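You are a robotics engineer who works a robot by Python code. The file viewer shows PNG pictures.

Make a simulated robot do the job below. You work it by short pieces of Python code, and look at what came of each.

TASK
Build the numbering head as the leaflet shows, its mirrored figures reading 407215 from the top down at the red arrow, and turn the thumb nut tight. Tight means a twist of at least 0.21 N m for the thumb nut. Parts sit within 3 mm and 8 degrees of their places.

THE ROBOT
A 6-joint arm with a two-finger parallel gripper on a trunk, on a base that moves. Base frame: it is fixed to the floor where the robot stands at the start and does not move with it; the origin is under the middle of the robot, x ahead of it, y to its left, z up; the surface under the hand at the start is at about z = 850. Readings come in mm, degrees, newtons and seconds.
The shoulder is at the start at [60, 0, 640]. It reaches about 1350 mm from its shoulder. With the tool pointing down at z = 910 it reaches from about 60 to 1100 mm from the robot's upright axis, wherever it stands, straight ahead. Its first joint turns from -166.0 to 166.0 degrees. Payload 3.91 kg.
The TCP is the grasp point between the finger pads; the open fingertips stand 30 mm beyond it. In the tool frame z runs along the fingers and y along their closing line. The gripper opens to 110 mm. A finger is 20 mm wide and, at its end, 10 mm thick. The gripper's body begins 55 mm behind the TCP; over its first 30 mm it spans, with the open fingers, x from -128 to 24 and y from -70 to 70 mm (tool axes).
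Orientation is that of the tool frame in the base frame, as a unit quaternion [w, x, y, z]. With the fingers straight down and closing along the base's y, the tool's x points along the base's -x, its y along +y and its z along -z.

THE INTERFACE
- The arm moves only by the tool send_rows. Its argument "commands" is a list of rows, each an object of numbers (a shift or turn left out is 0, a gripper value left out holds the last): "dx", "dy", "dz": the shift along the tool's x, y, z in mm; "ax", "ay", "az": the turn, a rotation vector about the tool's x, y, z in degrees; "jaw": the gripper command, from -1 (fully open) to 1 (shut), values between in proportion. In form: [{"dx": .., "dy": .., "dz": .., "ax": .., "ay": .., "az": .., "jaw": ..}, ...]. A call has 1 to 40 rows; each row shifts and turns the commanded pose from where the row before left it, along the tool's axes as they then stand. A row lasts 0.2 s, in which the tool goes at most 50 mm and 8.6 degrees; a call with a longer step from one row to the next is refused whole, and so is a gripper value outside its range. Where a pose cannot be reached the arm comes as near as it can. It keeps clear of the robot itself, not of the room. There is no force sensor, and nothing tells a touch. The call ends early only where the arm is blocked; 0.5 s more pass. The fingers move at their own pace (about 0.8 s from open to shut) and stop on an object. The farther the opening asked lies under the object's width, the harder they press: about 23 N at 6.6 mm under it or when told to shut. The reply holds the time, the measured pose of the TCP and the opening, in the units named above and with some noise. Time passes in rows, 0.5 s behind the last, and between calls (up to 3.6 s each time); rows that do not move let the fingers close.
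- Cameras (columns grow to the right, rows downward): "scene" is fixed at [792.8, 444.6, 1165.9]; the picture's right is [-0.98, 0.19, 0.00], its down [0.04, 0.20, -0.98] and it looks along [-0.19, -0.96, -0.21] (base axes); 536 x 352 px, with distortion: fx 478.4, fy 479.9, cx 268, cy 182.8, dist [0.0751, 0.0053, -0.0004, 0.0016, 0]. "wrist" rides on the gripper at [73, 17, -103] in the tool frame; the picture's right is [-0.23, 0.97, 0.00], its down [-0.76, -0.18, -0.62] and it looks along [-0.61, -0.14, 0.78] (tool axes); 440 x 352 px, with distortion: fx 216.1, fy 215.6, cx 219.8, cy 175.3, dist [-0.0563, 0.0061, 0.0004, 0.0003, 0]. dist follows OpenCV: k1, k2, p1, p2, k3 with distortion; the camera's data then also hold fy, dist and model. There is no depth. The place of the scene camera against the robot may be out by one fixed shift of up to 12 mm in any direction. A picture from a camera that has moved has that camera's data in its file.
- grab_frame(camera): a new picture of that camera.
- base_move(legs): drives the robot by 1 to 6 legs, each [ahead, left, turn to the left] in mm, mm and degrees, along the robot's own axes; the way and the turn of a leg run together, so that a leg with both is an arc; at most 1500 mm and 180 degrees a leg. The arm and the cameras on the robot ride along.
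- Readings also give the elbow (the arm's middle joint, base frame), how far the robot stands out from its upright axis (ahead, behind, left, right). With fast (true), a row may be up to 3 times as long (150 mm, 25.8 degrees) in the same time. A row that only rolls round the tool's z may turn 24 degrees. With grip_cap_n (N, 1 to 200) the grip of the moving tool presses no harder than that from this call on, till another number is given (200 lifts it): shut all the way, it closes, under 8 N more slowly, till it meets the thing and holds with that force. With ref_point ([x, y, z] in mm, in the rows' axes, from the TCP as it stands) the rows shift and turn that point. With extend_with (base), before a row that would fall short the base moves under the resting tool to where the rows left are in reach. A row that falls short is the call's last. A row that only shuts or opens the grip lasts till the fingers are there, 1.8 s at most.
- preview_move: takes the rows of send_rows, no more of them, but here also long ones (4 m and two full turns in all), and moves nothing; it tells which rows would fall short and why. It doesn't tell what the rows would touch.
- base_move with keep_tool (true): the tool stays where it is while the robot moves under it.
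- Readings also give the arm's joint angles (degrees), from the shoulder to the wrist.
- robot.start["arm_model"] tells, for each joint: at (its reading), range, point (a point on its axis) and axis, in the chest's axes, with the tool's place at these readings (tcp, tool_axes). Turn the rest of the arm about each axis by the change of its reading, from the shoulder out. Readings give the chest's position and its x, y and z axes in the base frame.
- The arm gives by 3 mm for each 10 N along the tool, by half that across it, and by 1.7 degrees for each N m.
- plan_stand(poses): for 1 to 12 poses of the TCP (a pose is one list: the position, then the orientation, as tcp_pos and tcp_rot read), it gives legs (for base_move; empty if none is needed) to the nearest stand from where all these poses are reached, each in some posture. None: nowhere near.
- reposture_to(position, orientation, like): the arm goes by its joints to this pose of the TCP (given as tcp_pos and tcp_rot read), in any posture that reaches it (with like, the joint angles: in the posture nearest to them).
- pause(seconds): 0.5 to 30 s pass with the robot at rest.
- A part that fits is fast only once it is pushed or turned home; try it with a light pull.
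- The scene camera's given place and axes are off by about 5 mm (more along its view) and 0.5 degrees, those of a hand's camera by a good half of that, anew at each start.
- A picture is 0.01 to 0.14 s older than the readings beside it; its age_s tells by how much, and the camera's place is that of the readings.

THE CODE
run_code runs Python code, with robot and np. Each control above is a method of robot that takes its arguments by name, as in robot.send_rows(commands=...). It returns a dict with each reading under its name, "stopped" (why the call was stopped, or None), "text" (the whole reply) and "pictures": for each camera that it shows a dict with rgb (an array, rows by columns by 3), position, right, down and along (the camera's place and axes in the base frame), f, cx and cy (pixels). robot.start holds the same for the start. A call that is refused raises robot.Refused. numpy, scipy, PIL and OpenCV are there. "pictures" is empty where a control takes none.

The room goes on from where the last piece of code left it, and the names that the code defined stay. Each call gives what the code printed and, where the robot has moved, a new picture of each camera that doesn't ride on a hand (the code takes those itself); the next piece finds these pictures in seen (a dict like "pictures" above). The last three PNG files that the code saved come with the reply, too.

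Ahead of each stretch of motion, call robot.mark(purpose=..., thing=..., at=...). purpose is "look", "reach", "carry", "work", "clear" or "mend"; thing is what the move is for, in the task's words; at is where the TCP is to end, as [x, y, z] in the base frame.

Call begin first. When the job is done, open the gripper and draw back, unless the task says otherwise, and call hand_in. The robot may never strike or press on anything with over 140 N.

Request:
begin()

```text
The code runs in /workdir/runs/start0.
time_s: 0.0
tcp_pos: [546.1, -251.0, 1204.6]
tcp_rot: [0.0, 0.0, 1.0, 0.001]
width: 109.8
joint angles: [27.3, -2.2, 0.0, 78.2, 0.1, 104.0, -27.3]
elbow: [82.0, -10.9, 1235.4]
robot x, y, heading: [1.8, -1.4, 0.1]
stands out: [678.0, 305.0, 305.0, 320.0]
chest position: [61.5, -0.3, 639.6]
chest axes: [[1.0, 0.0, -0.0025], [0.0, 1.0, 0.0008], [0.0025, -0.0008, 1.0]]
at 0 s; pictures: scene
```

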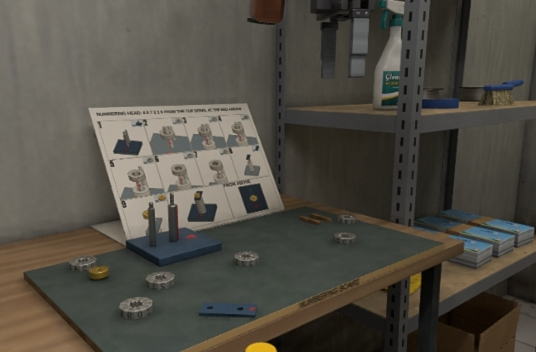

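```python
import numpy as np, cv2
from PIL import Image
print(robot.start.keys())
for k,v in robot.start.items():
    if k not in('pictures','text'): print(k,v)
r=robot.grab_frame(camera='wrist')
print(r['text'])
p=r['pictures']['wrist']
print({k:v for k,v in p.items() if k!='rgb'})
Image.fromarray(p['rgb']).resize((1320,1056),Image.LANCZOS).save('w0.png')
s=robot.start['pictures']['scene']
print({k:v for k,v in s.items() if k!='rgb'})
Image.fromarray(s['rgb']).resize((536*3,352*3),Image.LANCZOS).save('s0.png')
```

```text
dict_keys(['stopped', 'text', 'time_s', 'tcp_pos', 'tcp_rot', 'width', 'joint angles', 'elbow', 'robot x, y, heading', 'stands out', 'chest position', 'chest axes', 'pictures', 'arm_model'])
stopped None
time_s 0.0
tcp_pos [546.1, -251.0, 1204.6]
tcp_rot [0.0, 0.0, 1.0, 0.001]
width 109.8
joint angles [27.3, -2.2, 0.0, 78.2, 0.1, 104.0, -27.3]
elbow [82.0, -10.9, 1235.4]
robot x, y, heading [1.8, -1.4, 0.1]
stands out [678.0, 305.0, 305.0, 320.0]
chest position [61.5, -0.3, 639.6]
chest axes [[1.0, 0.0, -0.0025], [0.0, 1.0, 0.0008], [0.0025, -0.0008, 1.0]]
arm_model {'at': [27.32, -2.21, 0.0, 78.17, 0.05, 103.96, -27.3], 'range': [[-164.0, 164.0], [-84.0, 118.0], [0.0, 0.0], [2.0, 147.0], [-164.0, 164.0], [-115.0, 115.0], [-172.0, 172.0]], 'point': [[-1.2, 0.4, -149.3], [-1.6, 0.5, 0.7], [-8.2, 3.8, 178.4], [17.6, -9.7, 594.9], [158.3, -82.4, 682.6], [478.8, -248.1, 773.9], [479.1, -248.1, 703.9]], 'axis': [[0.0025, -0.0008, -1.0], [0.459, 0.8885, 0.0004], [0.0, 0.0, 0.0], [0.459, 0.8885, 0.0004], [0.8613, -0.4451, 0.2452], [0.4588, 0.8886, 0.0013], [0.0042, -0.0007, -1.0]], 'slides': [False, False, False, False, False, False, False], 'tcp': [479.7, -248.2, 568.9], 'tool_axes': [[-1.0, 0.0001, -0.0042], [0.0001, 1.0, -0.0007], [0.0042, -0.0007, -1.0]]}
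taken
{'position': array([ 472. , -234. , 1307.2]), 'right': array([0.2268, 0.9739, 0.0014]), 'down': array([ 0.762 , -0.1783,  0.6225]), 'along': array([ 0.6065, -0.1401, -0.7826]), 'f': 216.1, 'cx': 219.8, 'cy': 175.3, 'fy': 215.6, 'dist': array([-0.0563,  0.0061,  0.0004,  0.0003,  0.    ]), 'model': 'radial', 'age_s': 0.036}
{'position': array([ 792.8,  444.6, 1165.9]), 'right': array([-0.9809,  0.1948,  0.    ]), 'down': array([ 0.0403,  0.2031, -0.9783]), 'along': array([-0.1905, -0.9596, -0.207 ]), 'f': 478.4, 'cx': 268.0, 'cy': 182.8, 'fy': 479.9, 'dist': array([ 0.0751,  0.0053, -0.0004,  0.0016,  0.    ]), 'model': 'radial', 'age_s': 0.087}
at 0 s; pictures: w0.png, s0.png
```

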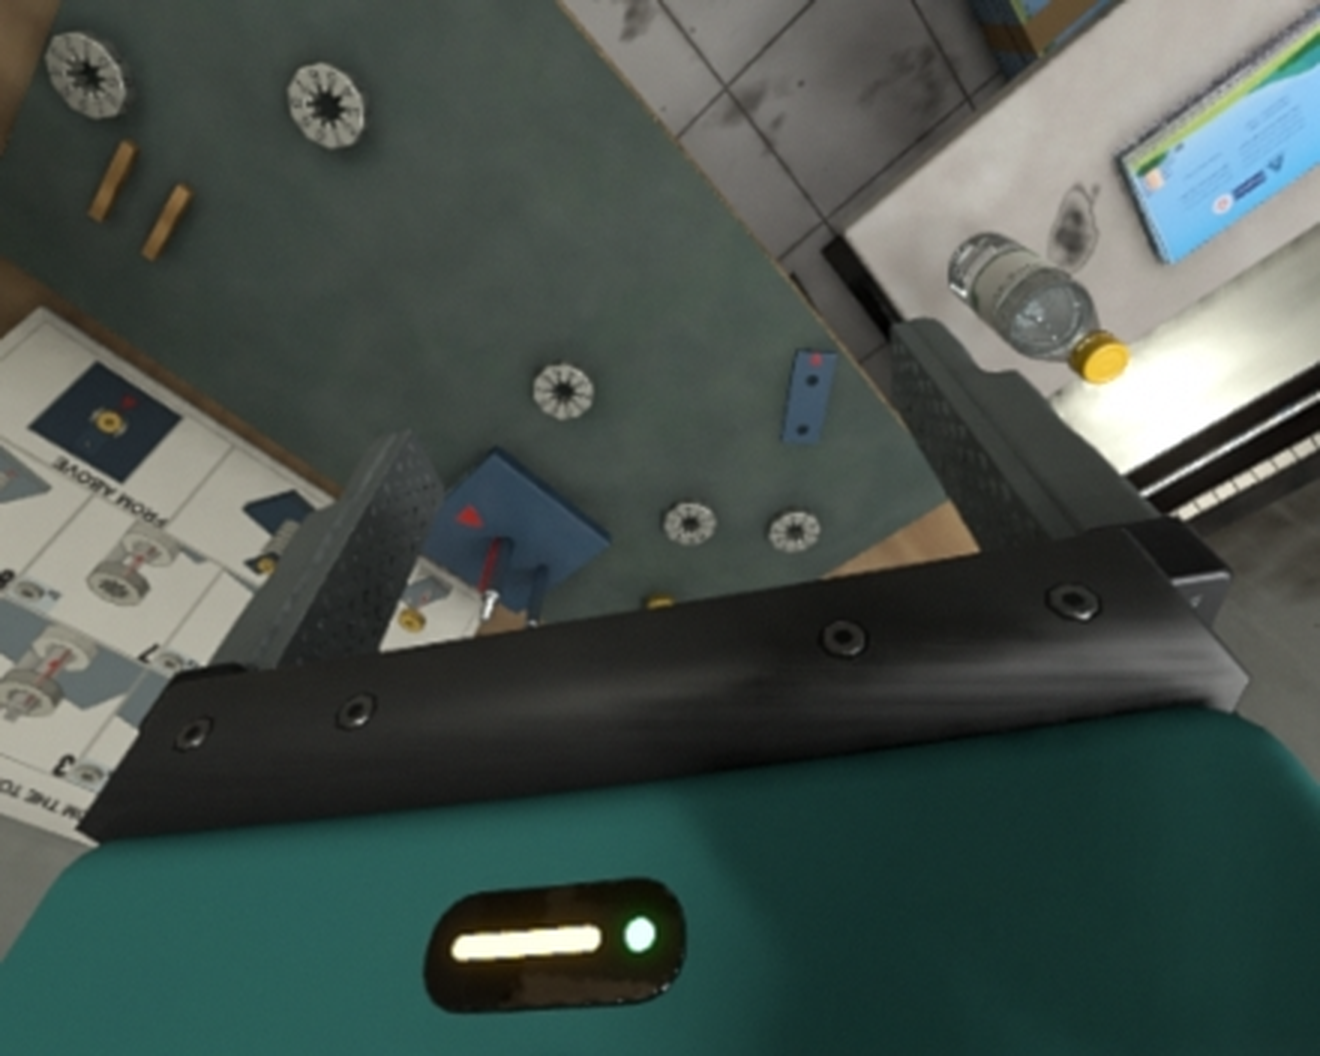

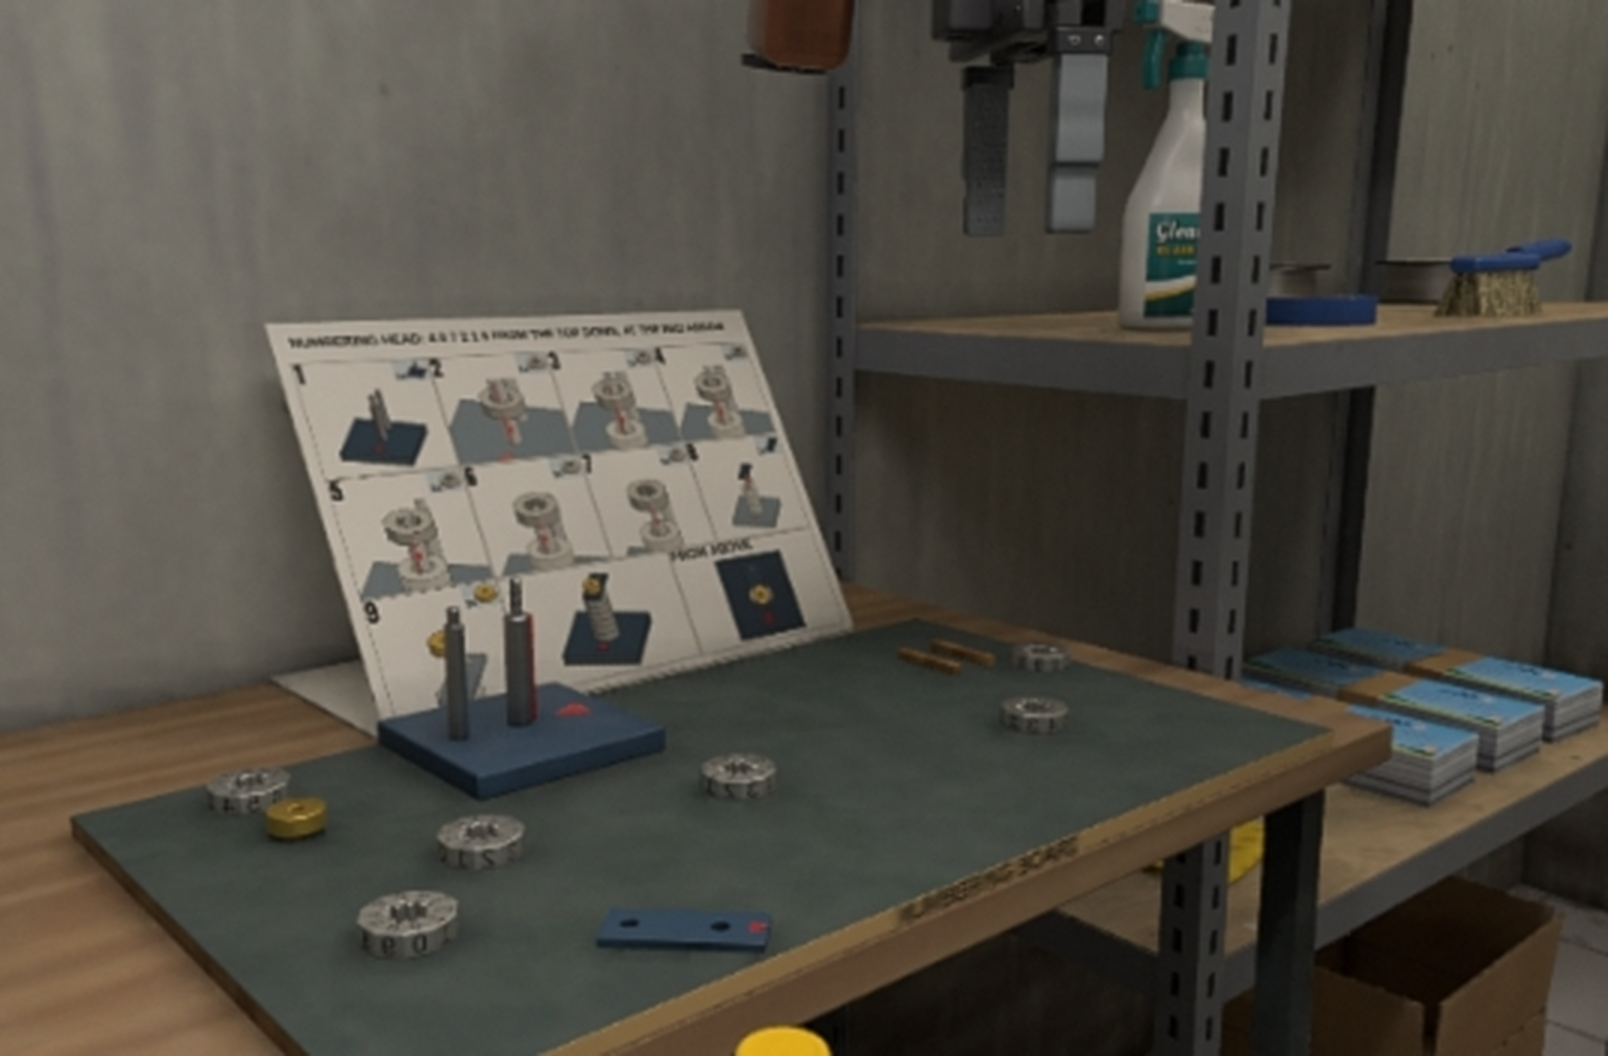

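```python
import time
from scipy.spatial.transform import Rotation as Rot
def grab(cam,n=1):
    ims=[];P=[]
    for i in range(n):
        p=robot.grab_frame(camera=cam)['pictures'][cam]; ims.append(p['rgb'].astype(float)); P.append(p)
    q=dict(P[-1]); q['rgb']=np.mean(ims,0)
    for k in('position','right','down','along'): q[k]=np.mean([x[k] for x in P],0)
    return q
def show(p,name,box=None,s=4,gain=1.0):
    im=p['rgb'] if isinstance(p,dict) else p
    if box: im=im[box[1]:box[3],box[0]:box[2]]
    im=cv2.resize(im.astype(np.float32),None,fx=s,fy=s,interpolation=cv2.INTER_CUBIC)
    Image.fromarray(np.clip(im*gain,0,255).astype(np.uint8)).save(name)
def KK(p): return np.array([[p['f'],0,p['cx']],[0,p['fy'],p['cy']],[0,0,1.]])
def RR(p): return np.array([p['right'],p['down'],p['along']])
def ray(p,uv):
    uv=np.array(uv,float).reshape(-1,1,2)
    x=cv2.undistortPoints(uv,KK(p),np.array(p['dist'])).reshape(-1,2)
    d=np.c_[x,np.ones(len(x))]@RR(p)
    return d/np.linalg.norm(d,axis=1)[:,None]
def onz(p,uv,z):
    d=ray(p,uv); t=(z-p['position'][2])/d[:,2]
    return np.squeeze(p['position']+d*t[:,None])
def proj(p,X):
    X=np.array(X,float).reshape(-1,3); c=(X-p['position'])@RR(p).T
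    return np.squeeze(cv2.projectPoints(c,np.zeros(3),np.zeros(3),KK(p),np.array(p['dist']))[0])
def tri(obs):
    A=np.zeros((3,3));b=np.zeros(3)
    for p,uv in obs:
        d=ray(p,uv)[0];M=np.eye(3)-np.outer(d,d);A+=M;b+=M@p['position']
    X=np.linalg.solve(A,b)
    return X,[np.round(proj(p,X)-uv,1) for p,uv in obs]
t=time.time()
S0=grab('scene',12); W0=grab('wrist',12)
print(time.time()-t)
show(S0,'a.png',(80,95,295,245),7,1.3)
show(S0,'b.png',(50,180,280,330),7,1.4)
show(W0,'c.png',(0,0,290,290),5,1.2)
```

```text
10.570961475372314
at 0 s; pictures: a.png, b.png, c.png
```

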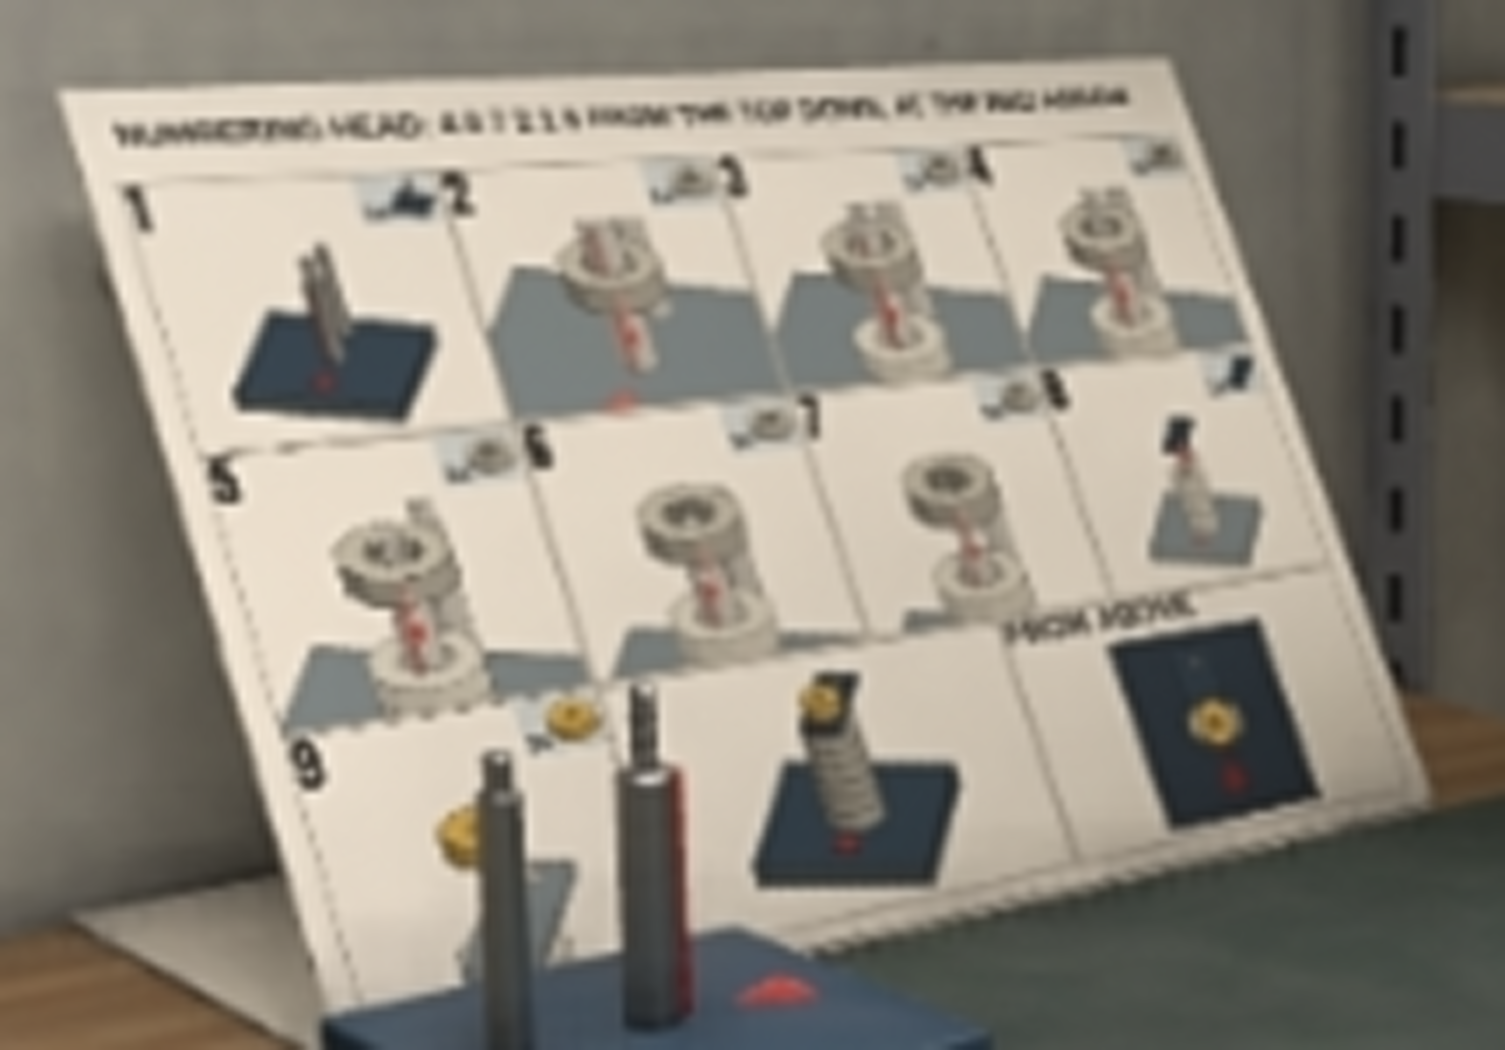

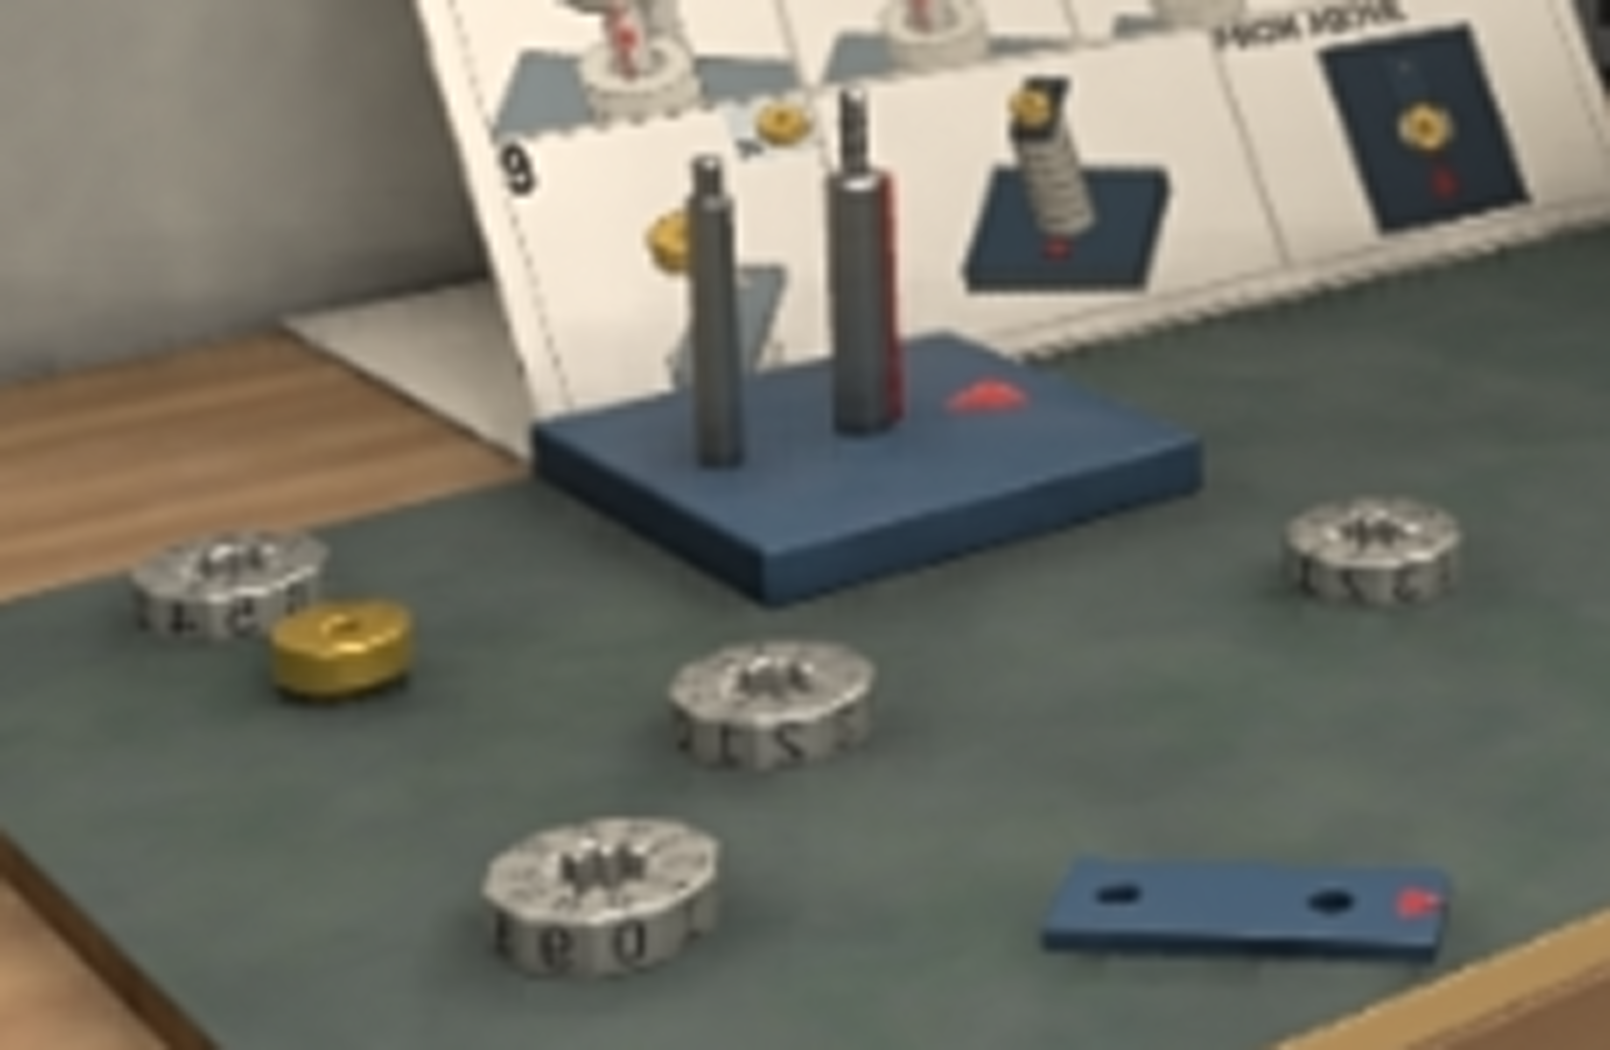

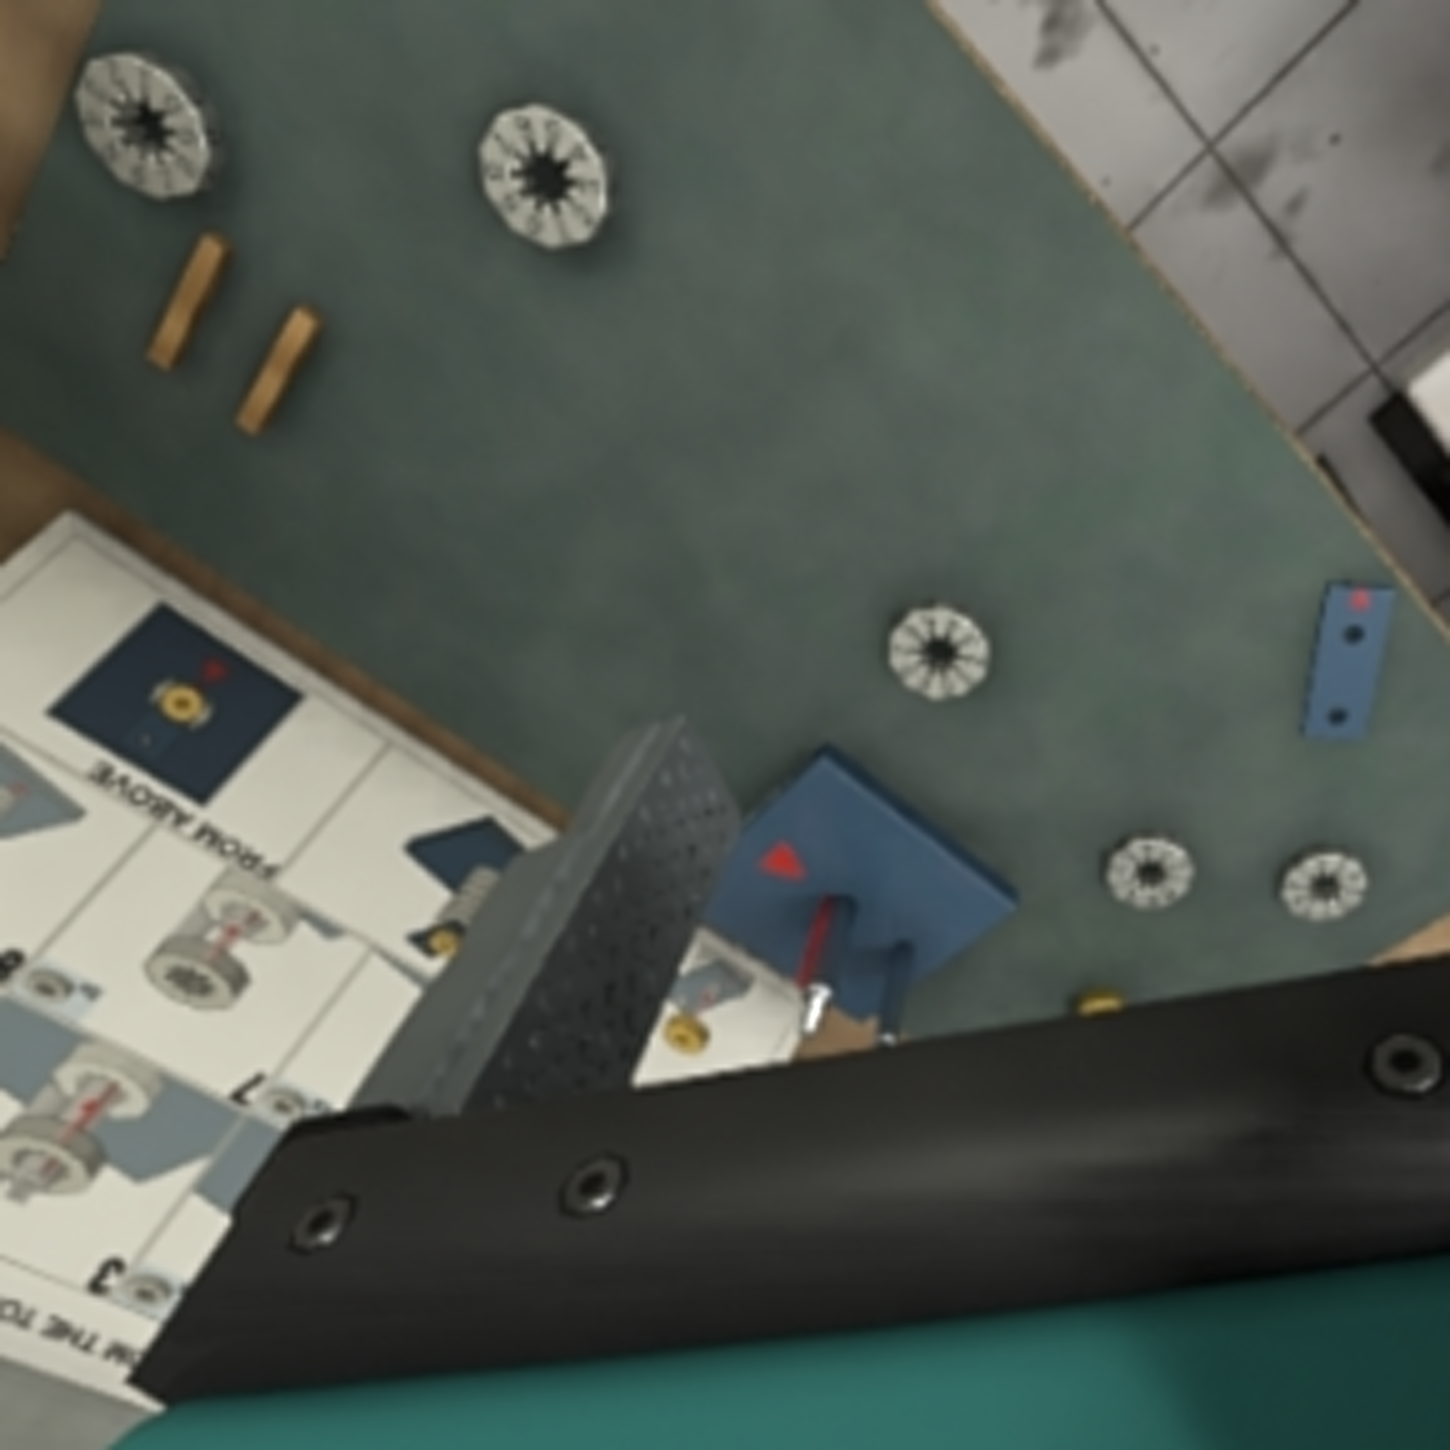

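```python
def sb(x,y): return ((x+.5)/7-.5+50,(y+.5)/7-.5+180)
def wc(x,y): return ((x+.5)/5-.5,(y+.5)/5-.5)
def s3(x,y): return ((x+.5)/3-.5,(y+.5)/3-.5)
pts={'wA':(s3(1042,652),wc(146,124)),'wB':(s3(1035,708),wc(543,176)),'wC':(sb(1372,530),wc(939,652)),'wD':(sb(773,680),wc(1150,872)),'wE':(sb(603,867),wc(1324,885)),
'ph1':(sb(1331,901),wc(1353,634)),'ph2':(sb(1119,893),wc(1337,716)),'bc1':(sb(1200,438),wc(826,750)),'bc2':(sb(768,556),wc(1015,905)),'arrow':(sb(988,398),wc(782,862)),'shaft_top':(sb(852,92),wc(812,1025)),'shaft_bot':(sb(862,424),wc(838,905)),'post_bot':(sb(720,458),wc(903,950)),
'leaf':(s3(852,630),wc(70,513))}
for k,(a,b) in pts.items():
    X,e=tri([(S0,a),(W0,b)]); print(k,X.round(1),e)
for k,a in {'wF':sb(232,560),'nut':sb(343,624)}.items(): print(k,onz(S0,a,864))
```

```text
wA [ 406.2 -567.   859.6] [array([-0.1, -0. ]), array([-0. , -0.1])]
wB [ 460.  -435.2  860.6] [array([ 0., -0.]), array([0. , 0.1])]
wC [ 673.5 -355.7  862.7] [array([0.6, 0.3]), array([-0. ,  0.6])]
wD [ 820.2 -288.1  862.6] [array([0.8, 0.6]), array([-0. ,  0.6])]
wE [ 850.5 -199.9  862.5] [array([1.2, 0.9]), array([-0. ,  0.8])]
ph1 [ 710.1 -171.2  855.9] [array([0.5, 0.2]), array([-0.1,  0.4])]
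ph2 [ 751.3 -182.5  856.1] [array([0.5, 0.3]), array([-0. ,  0.3])]
bc1 [ 709.7 -424.4  865.8] [array([0.9, 0.6]), array([-0. ,  0.9])]
bc2 [ 823.4 -362.4  864.7] [array([0.4, 0.4]), array([-0. ,  0.4])]
arrow [ 766.  -471.4  866.5] [array([0.2, 0.2]), array([-0. ,  0.2])]
shaft_top [ 798.4 -447.5  960.2] [array([0.9, 0.9]), array([-0. ,  1.1])]
shaft_bot [ 800.4 -454.1  866.6] [array([0.4, 0.3]), array([-0. ,  0.4])]
post_bot [ 837.5 -430.3  867.9] [array([0.2, 0.2]), array([-0. ,  0.2])]
leaf [ 519.2 -725.4  840.8] [array([-0.1, -0. ]), array([-0. , -0.1])]
wF [ 952.74010322 -391.68636708  864.        ]
nut [ 920.32496931 -342.65742986  864.        ]
at 0 s; pictures: none, as the robot has not moved
```

```python
WH={'A':(406.2,-567.),'B':(460,-435.2),'C':(673.5,-355.7),'D':(820.2,-288.1),'E':(850.5,-199.9),'F':(953,-393)}
def samp(p,X,interp=cv2.INTER_CUBIC):
    sh=X.shape[:-1]; uv=proj(p,X.reshape(-1,3)).reshape(*sh,2).astype(np.float32)
    return cv2.remap(p['rgb'].astype(np.float32),uv[...,0],uv[...,1],interp)
def ortho(p,c,z,half=30,res=0.15):
    g=np.arange(-half,half,res); X,Y=np.meshgrid(g,-g)
    return samp(p,np.stack([c[0]+X,c[1]+Y,np.full_like(X,z)],-1))
def norm(im,lo=1,hi=99.7):
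    a,b=np.percentile(im,[lo,hi]); return np.clip((im-a)/(b-a)*255,0,255)
def save(im,n): Image.fromarray(np.clip(im,0,255).astype(np.uint8)).save(n)
t=[]
for k,c in WH.items():
    u,v=np.round(proj(S0,[*c,857])).astype(int)
    t.append(norm(cv2.resize(S0['rgb'][v-15:v+15,u-21:u+21].astype(np.float32),None,fx=12,fy=12,interpolation=cv2.INTER_LANCZOS4)))
save(np.vstack([np.hstack(t[:3]),np.hstack(t[3:])]),'a.png')
t=[norm(ortho(W0,c,862)) for k,c in WH.items()]
save(np.vstack([np.hstack(t[:3]),np.hstack(t[3:])]),'b.png')
for i in range(4):
    r=robot.grab_frame(camera='wrist'); print(r.keys(), r['pictures']['wrist']['position'], r['pictures']['wrist']['right'])
for nm,uv in {'TL':s3(265,323),'TR':s3(741,311),'BR':s3(852,630),'bl':s3(380,722)}.items(): print(nm,ray(S0,uv))
for uv in [(70,513),(560,835),(700,930),(0,570),(165,1410),(0,1345)]: print(onz(W0,wc(*uv),841))
```

```text
dict_keys(['stopped', 'text', 'taken', 'pictures']) [ 472.  -234.  1307.2] [0.2268 0.9739 0.0014]
dict_keys(['stopped', 'text', 'taken', 'pictures']) [ 472.  -234.  1307.2] [0.2268 0.9739 0.0014]
dict_keys(['stopped', 'text', 'taken', 'pictures']) [ 472.  -234.  1307.2] [0.2268 0.9739 0.0014]
dict_keys(['stopped', 'text', 'taken', 'pictures']) [ 472.  -234.  1307.2] [0.2268 0.9739 0.0014]
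TL [[ 0.15619576 -0.98641129 -0.05094746]]
TR [[-0.15126826 -0.98748068 -0.04471926]]
BR [[-0.2198913  -0.93990358 -0.26120696]]
bl [[ 0.09819507 -0.9461812  -0.30838103]]
[ 519.21797061 -725.2575291   841.        ]
[ 737.10519798 -595.77475672  841.        ]
[ 817.56866227 -551.59694392  841.        ]
[ 532.61372603 -781.67297487  841.        ]
[ 1279.7091071  -1377.30162817   841.        ]
[ 1141.49427296 -1445.03589457   841.        ]
at 0 s; pictures: a.png, b.png
```

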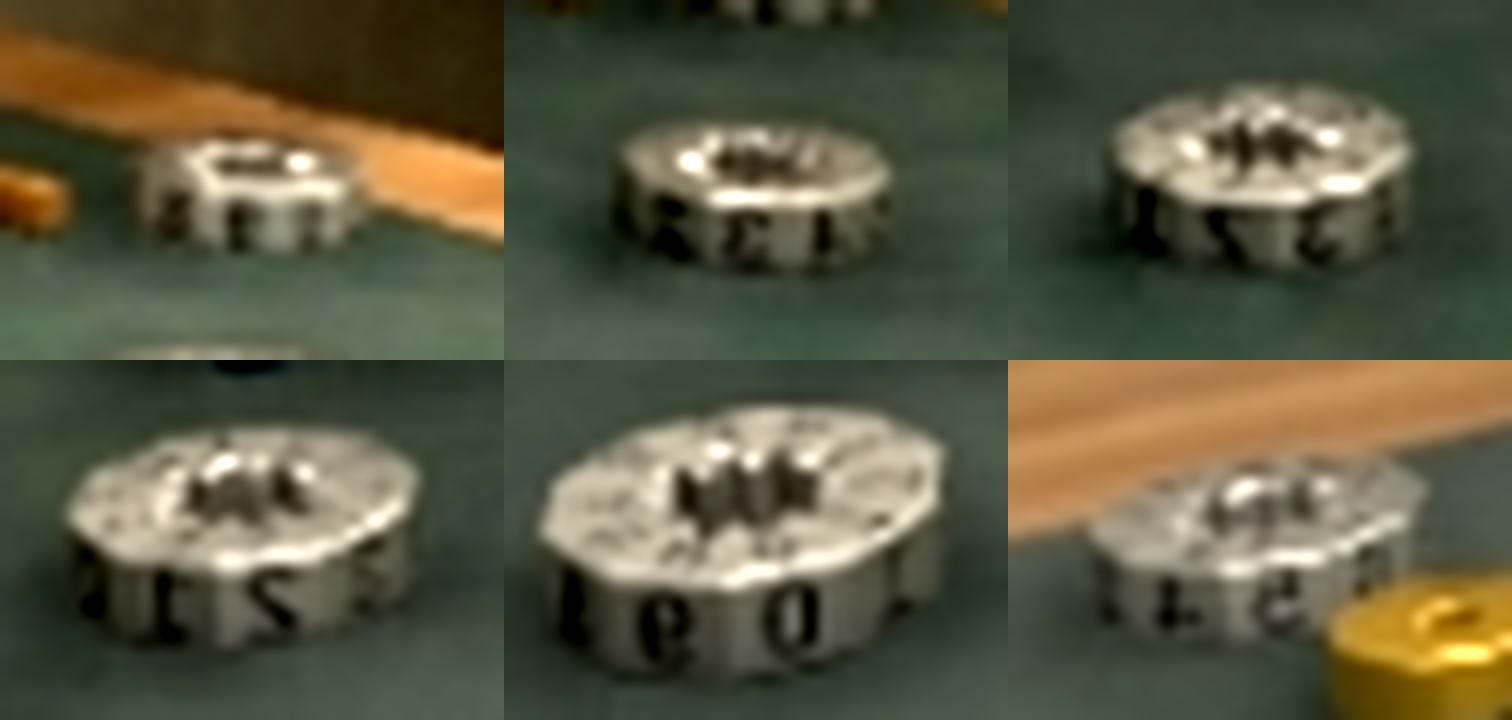

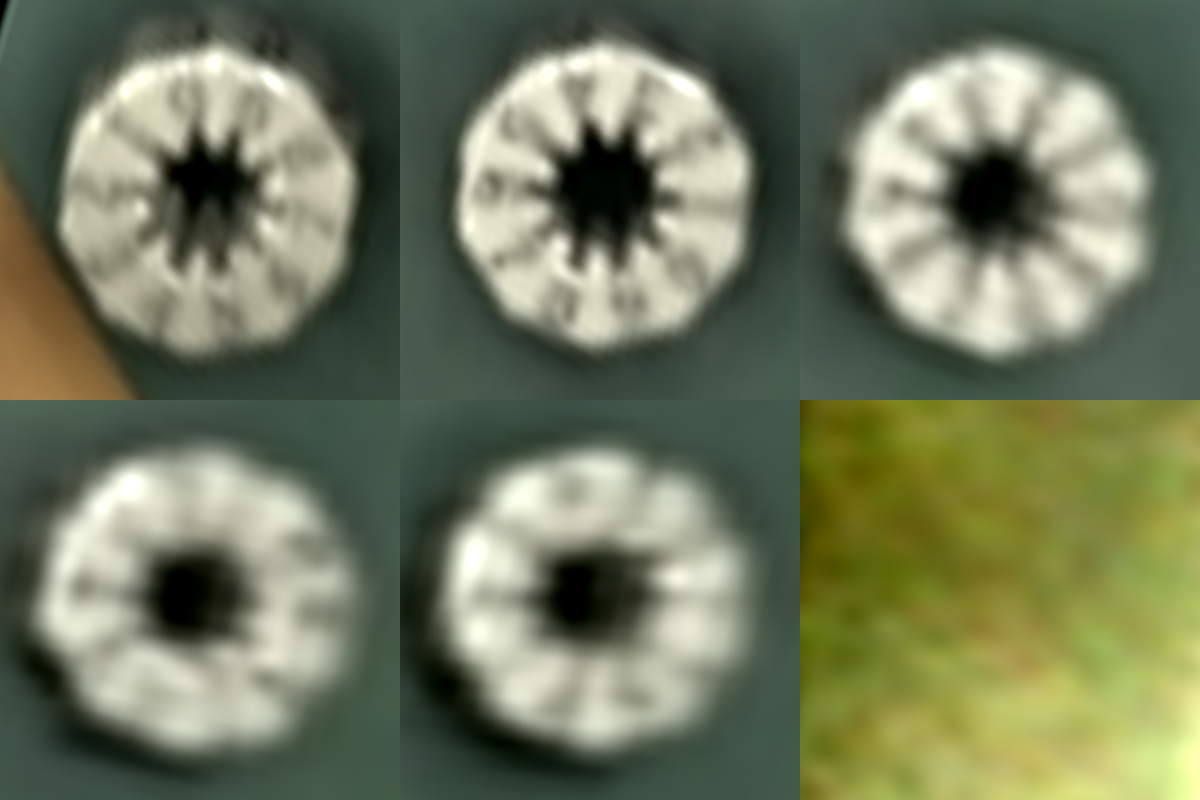

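```python
def Rpsi(psi): return Rot.from_euler('z',psi,degrees=True).as_matrix()@np.diag([-1.,1,-1])
def q2R(q): return Rot.from_quat([q[1],q[2],q[3],q[0]]).as_matrix()
def psi_of(R): return np.degrees(np.arctan2(-R[1,0],-R[0,0]))
def jaw_of(w): return float(np.clip(1-w/55.,-1,1))
ST={'p':np.array(robot.start['tcp_pos'],float),'R':q2R(robot.start['tcp_rot']),'psi':0.0,'jaw':-1.0,'last':robot.start}
LOG=[]
def rows_for(poses):
    p,R=ST['p'].copy(),ST['R'].copy(); rows=[]
    for (p2,R2,j) in poses:
        d=R.T@(np.array(p2)-p); a=Rot.from_matrix(R.T@R2).as_rotvec(degrees=True)
        rows.append(dict(dx=float(d[0]),dy=float(d[1]),dz=float(d[2]),ax=float(a[0]),ay=float(a[1]),az=float(a[2]),jaw=float(j)))
        p,R=np.array(p2,float),R2
    return rows
def send(poses,psi,verbose=True,**kw):
    rows=rows_for(poses)
    r=robot.send_rows(commands=rows,**kw)
    ST.update(p=np.array(poses[-1][0],float),R=poses[-1][1],psi=psi,jaw=poses[-1][2],last=r)
    Rm=q2R(r['tcp_rot']); e=Rot.from_matrix(Rm@ST['R'].T).as_rotvec(degrees=True)
    LOG.append((ST['p'].copy(),psi,r['tcp_pos'],r['tcp_rot'],r['width'],r['joint angles']))
    if verbose: print('t',r['time_s'],'stop',r['stopped'],'cmd',ST['p'].round(1),round(psi,1),'err',(np.array(r['tcp_pos'])-ST['p']).round(2),'rot err',e.round(2),'w',r['width'],'J',r['joint angles'])
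    return r
def path(wps,psi=None,w=None,v=40,vr=7.5,blend=25,rot_span=(0,1),jaw_span=(0,1),nmin=1):
    P=[ST['p'].copy()]+[np.array(x,float) for x in wps]
    pts=[P[0]]
    for i in range(1,len(P)-1):
        a,b,c=P[i-1],P[i],P[i+1]; la,lc=np.linalg.norm(b-a),np.linalg.norm(c-b)
        s=b+(a-b)/la*min(blend,la*(.95 if i==1 else .5)); e=b+(c-b)/lc*min(blend,lc*(.95 if i==len(P)-2 else .5))
        for t in np.linspace(0,1,12): pts.append((1-t)**2*s+2*t*(1-t)*b+t*t*e)
    pts.append(P[-1]); pts=np.array(pts)
    L=np.r_[0,np.cumsum(np.linalg.norm(np.diff(pts,axis=0),axis=1)+1e-9)]
    psi0=ST['psi']; psi=psi0 if psi is None else psi
    j0=ST['jaw']; j1=j0 if w is None else jaw_of(w)
    for n in range(nmin,200):
        k=np.arange(n)+.5; vel=np.minimum(1,np.minimum(k,n-k)/2.5+.15); u=np.cumsum(vel)/vel.sum()
        f=np.clip((u-rot_span[0])/(rot_span[1]-rot_span[0]),0,1)
        if (np.diff(np.r_[0,u])*L[-1]).max()<=v and (np.abs(np.diff(np.r_[0,f])*(psi-psi0))).max()<=vr: break
    g=np.clip((u-jaw_span[0])/(jaw_span[1]-jaw_span[0]),0,1)
    return [(np.array([np.interp(uu*L[-1],L,pts[:,i]) for i in range(3)]),Rpsi(psi0+ff*(psi-psi0)),j0+gg*(j1-j0)) for uu,ff,gg in zip(u,f,g)],psi
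def go(wps,psi=None,w=None,send_kw={},**kw):
    poses,psi=path(wps,psi,w,**kw); assert len(poses)<=40,len(poses)
    return send(poses,psi,**send_kw)
V={}
def look(name,n=8):
    p=grab('wrist',n); r=ST['last']
    p['tcp']=np.array(r['tcp_pos']);p['q']=r['tcp_rot'];p['cmd']=ST['p'].copy();p['cmdR']=ST['R'].copy();p['w']=r['width'];p['J']=r['joint angles']
    V[name]=p; return p
W0.update(tcp=np.array(robot.start['tcp_pos']),q=robot.start['tcp_rot'],cmd=ST['p'].copy(),cmdR=ST['R'].copy(),w=109.8,J=robot.start['joint angles']); V['w0']=W0
robot.mark(purpose='reach',thing='first figure wheel (5)',at=[673.5,-355.7,883])
r=go([[665,-349,1010]],psi=13,w=70)
print(r['text'])
p=look('c1'); show(p,'a.png',None,3)
```

```text
t 3.5 stop None cmd [ 665. -349. 1010.] 13 err [-0.2  2.1  0.8] rot err [ 0.14 -0.21 -0.26] w 70.2 J [30.0, 9.4, 0.0, 85.2, 0.2, 85.0, -42.8]
time_s: 3.5
tcp_pos: [664.8, -346.9, 1010.8]
tcp_rot: [0.002, -0.111, 0.994, 0.001]
width: 70.2
joint angles: [30.0, 9.4, 0.0, 85.2, 0.2, 85.0, -42.8]
elbow: [182.9, -72.0, 1216.2]
joints allow a turn about the tool's z of: [210.0, -130.0]
robot x, y, heading: [1.8, -1.4, 0.1]
stands out: [804.0, 305.0, 305.0, 408.0]
chest position: [62.7, -1.7, 639.8]
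chest axes: [[1.0, 0.0, -0.0035], [0.0, 1.0, 0.0015], [0.0035, -0.0015, 1.0]]
at 4 s; pictures: scene, a.png
```

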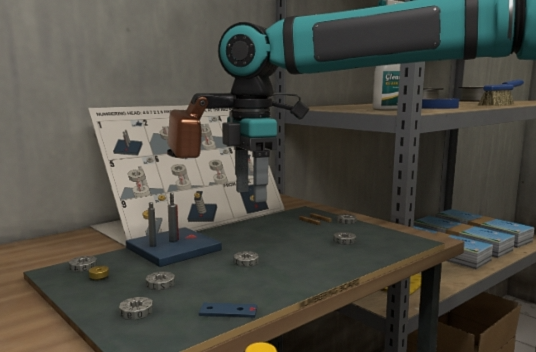

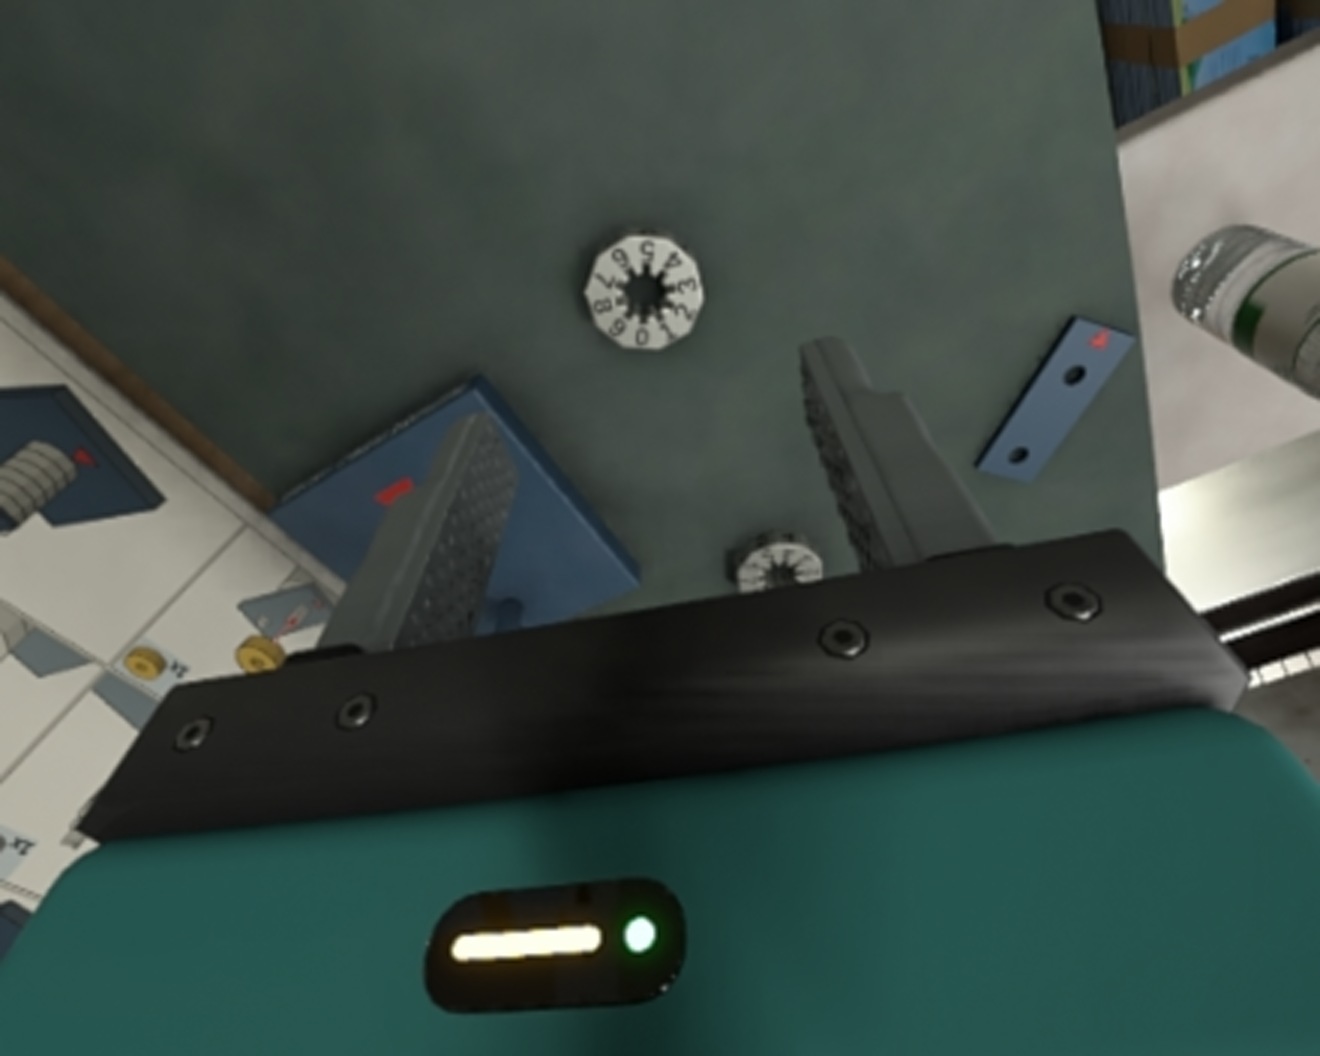

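```python
p=V['c1']
for i in range(3):
    r=robot.grab_frame(camera='wrist'); q=r['pictures']['wrist']; print(q['position'],q['right'],q['along'],r['text'])
print(p['position'],p['right'],p['along'])
for k in V:
    p=V[k]; R=q2R(p['q']); print(R.T@(p['position']-p['tcp']), (RR(p)@R).round(4))
p=V['c1']
save(norm(ortho(p,WH['C'],862,30,0.07)),'a.png')
S1=grab('scene',8); show(S1,'b.png',(150,60,330,230),7,1.5)
```

```text
[ 587.7 -346.7 1111.7] [0.0062 1.     0.0029] [ 0.6263 -0.0016 -0.7795] taken
[ 587.7 -346.7 1111.7] [0.0062 1.     0.0029] [ 0.6263 -0.0016 -0.7795] taken
[ 587.7 -346.7 1111.7] [0.0062 1.     0.0029] [ 0.6263 -0.0016 -0.7795] taken
[ 587.7 -346.7 1111.7] [0.0062 1.     0.0029] [ 0.6263 -0.0016 -0.7795]
[  74.1          17.20516579 -102.56579483] [[-2.268e-01  9.739e-01  5.000e-04]
 [-7.620e-01 -1.771e-01 -6.229e-01]
 [-6.065e-01 -1.417e-01  7.823e-01]]
[  74.73263099   17.35846064 -101.1878338 ] [[-2.266e-01  9.740e-01 -4.000e-04]
 [-7.614e-01 -1.775e-01 -6.234e-01]
 [-6.072e-01 -1.409e-01  7.818e-01]]
at 4 s; pictures: a.png, b.png
```

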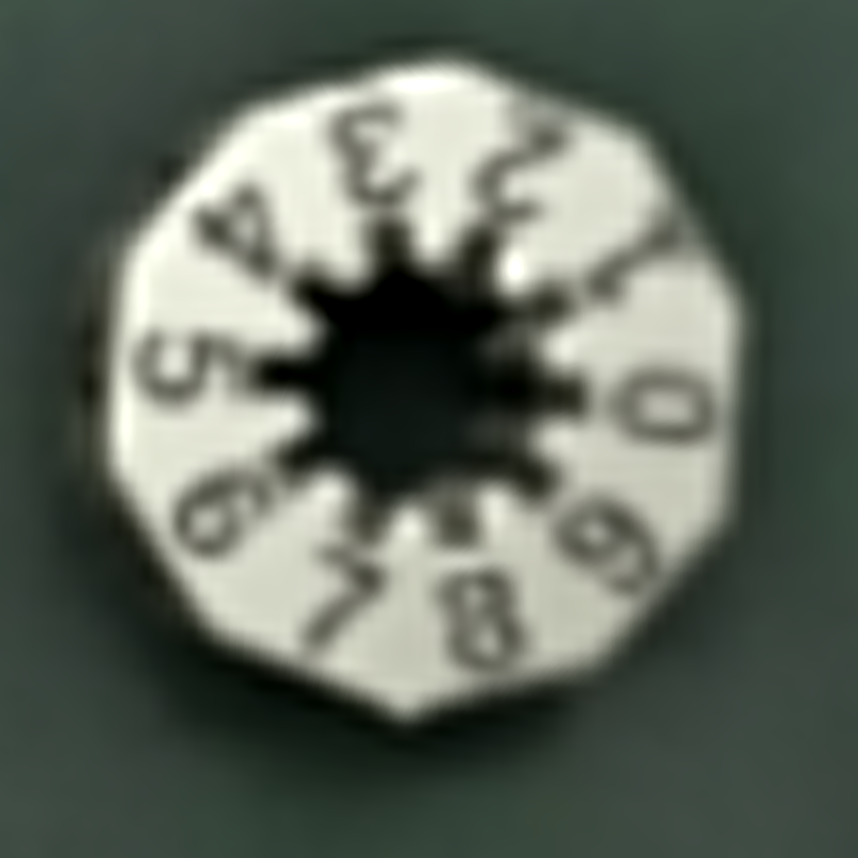

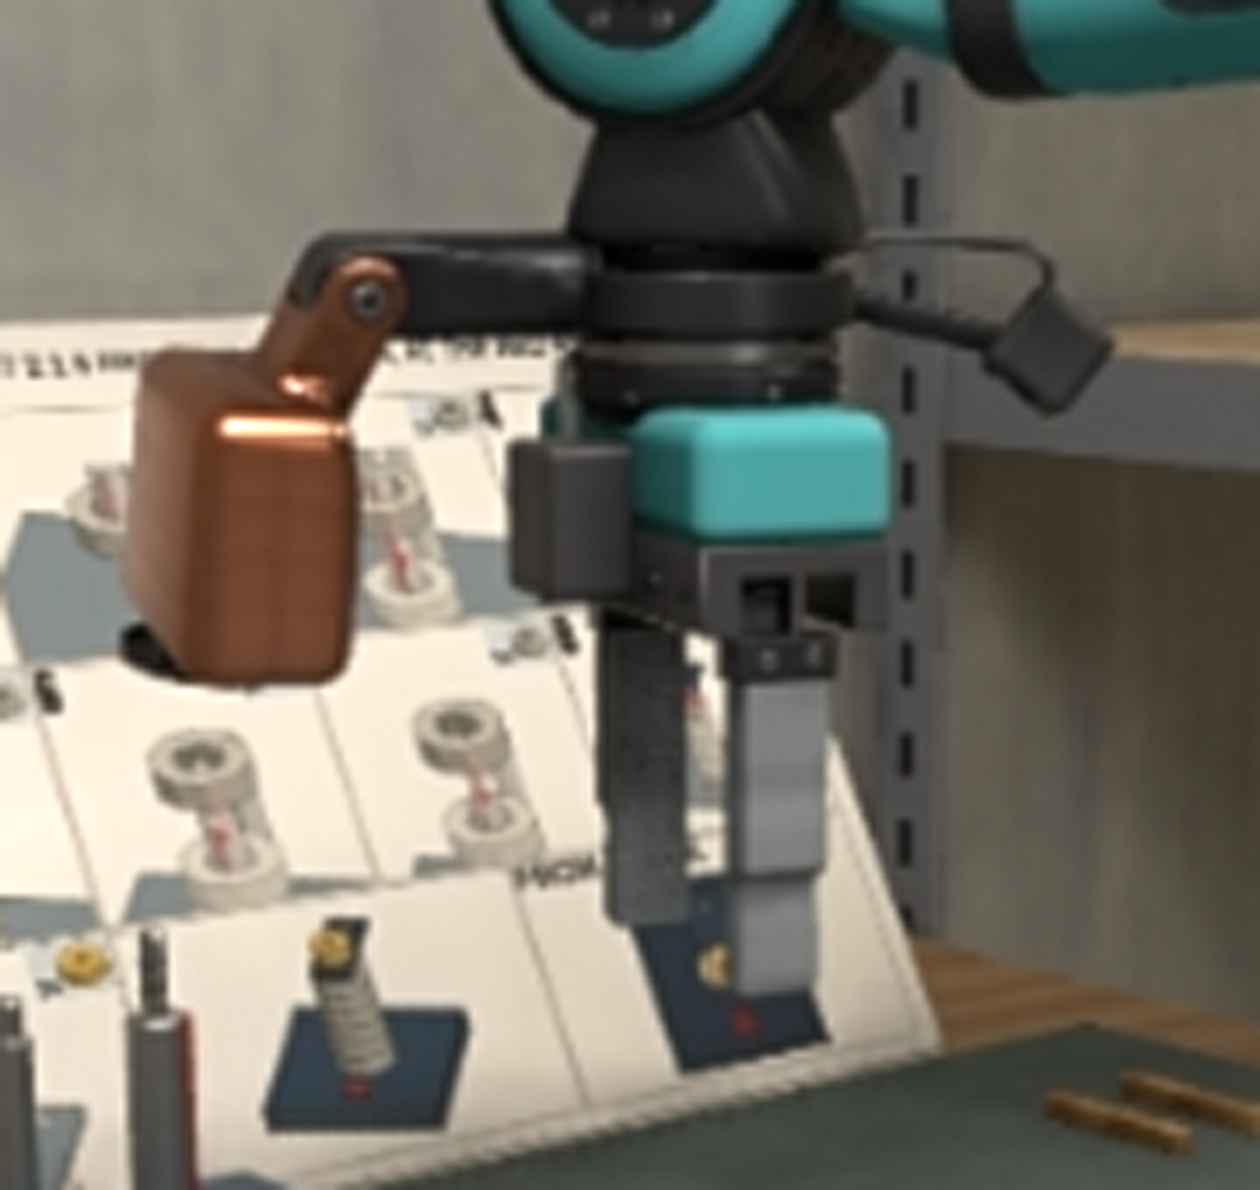

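```python
from scipy.optimize import least_squares
from scipy.ndimage import map_coordinates, gaussian_filter, gaussian_filter1d
def gray(p,lin=False):
    g=p['rgb'].mean(2)
    return g
def edge_pts(p,X,N,span=2.0,sign=-1,img=None,step=0.05,sm=4):
    """X: model points, N: outward 3D dirs; strongest edge along N; returns uv, strength, offset"""
    g=gray(p) if img is None else img
    s=np.arange(-span,span+1e-6,step)
    Q=X[:,None,:]+s[None,:,None]*N[:,None,:]
    uv=proj(p,Q.reshape(-1,3)).reshape(len(X),len(s),2)
    I=map_coordinates(g,[uv[...,1],uv[...,0]],order=3,mode='nearest')
    D=gaussian_filter1d(I,sm,axis=1,order=1,mode='nearest')/step
    D=np.abs(D) if sign==0 else D*sign
    i=D.argmax(1); ar=np.arange(len(X))
    ok=(i>2)&(i<len(s)-3)
    return uv[ar,i],D[ar,i]*ok,s[i]
def fit_wheel(p,c,th,z=862,a=22.,sides=range(10),span=2.5,fix_a=False,ret=False):
    x=np.array([c[0],c[1],th,a],float)
    for it in range(4):
        K=np.repeat(list(sides),9); T=np.tile(np.linspace(-4.8,4.8,9),len(sides))
        an=np.radians(x[2]+36*K); N=np.c_[np.cos(an),np.sin(an),0*an]; Tn=np.c_[-np.sin(an),np.cos(an),0*an]
        X=np.array([x[0],x[1],z])+N*x[3]+Tn*T[:,None]
        uv,st,_=edge_pts(p,X,N,span if it<2 else 1.5)
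        ok=st>0.25*np.median(st); P=onz(p,uv[ok],z); Kk=K[ok]
        def f(x):
            an=np.radians(x[2]+36*Kk); return np.r_[(P[:,0]-x[0])*np.cos(an)+(P[:,1]-x[1])*np.sin(an)-x[3],(x[3]-a)*(100 if fix_a else 0)]
        s=least_squares(f,x,loss='soft_l1',f_scale=0.1); x=s.x
    res=f(x)[:-1]
    if ret: return x,uv[ok],Kk,res
    return x,res.std()
print(fit_wheel(V['c1'],WH['C'],-3))
for k,th in dict(A=100,B=-40,C=-3,D=33,E=108).items(): print(k,fit_wheel(W0,WH[k],th,span=3.5))
x,_=fit_wheel(V['c1'],WH['C'],-3)
psi=x[2]+180-162
r=go([[x[0],x[1]-1.0,912]],psi=psi,w=62)
p=look('c2'); show(p,'a.png',None,3)
print(fit_wheel(p,x[:2],x[2]))
save(norm(ortho(p,x[:2],862,30,0.07)),'b.png')
R=q2R(p['q']); print(R.T@(p['position']-p['tcp']), (RR(p)@R).round(4))
```

```text
(array([ 673.19140418, -352.6097712 ,   -3.97100041,   21.79667906]), np.float64(0.1551112452161581))
A (array([ 407.12561276, -567.12090238,  101.08893174,   21.85775774]), np.float64(0.30689763147716576))
B (array([ 460.50405721, -434.41467334,  -40.5882299 ,   21.7237541 ]), np.float64(0.26207180788694084))
C (array([ 673.15309811, -355.78856909,   -6.9695325 ,   21.93265088]), np.float64(0.2796238850427516))
D (array([ 819.47297927, -287.93405751,   28.93356512,   22.02245811]), np.float64(0.4914662061874219))
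E (array([ 849.70137166, -199.55606226,  106.76102099,   21.67387201]), np.float64(0.4118967481597161))
t 4.9 stop None cmd [ 673.2 -353.6  912. ] 14.0 err [-2.09  2.51  2.9 ] rot err [-0.23 -0.03 -0.02] w 62.7 J [29.9, 11.0, 0.0, 93.3, -0.1, 75.5, -43.8]
(array([ 673.66439389, -353.91435421,  -12.17952249,   22.54580433]), np.float64(0.7192853543142631))
[  73.23069614   17.34277652 -100.73392301] [[-0.2271  0.9739 -0.0018]
 [-0.7613 -0.1787 -0.6234]
 [-0.6074 -0.1402  0.782 ]]
at 5 s; pictures: scene, a.png, b.png
```

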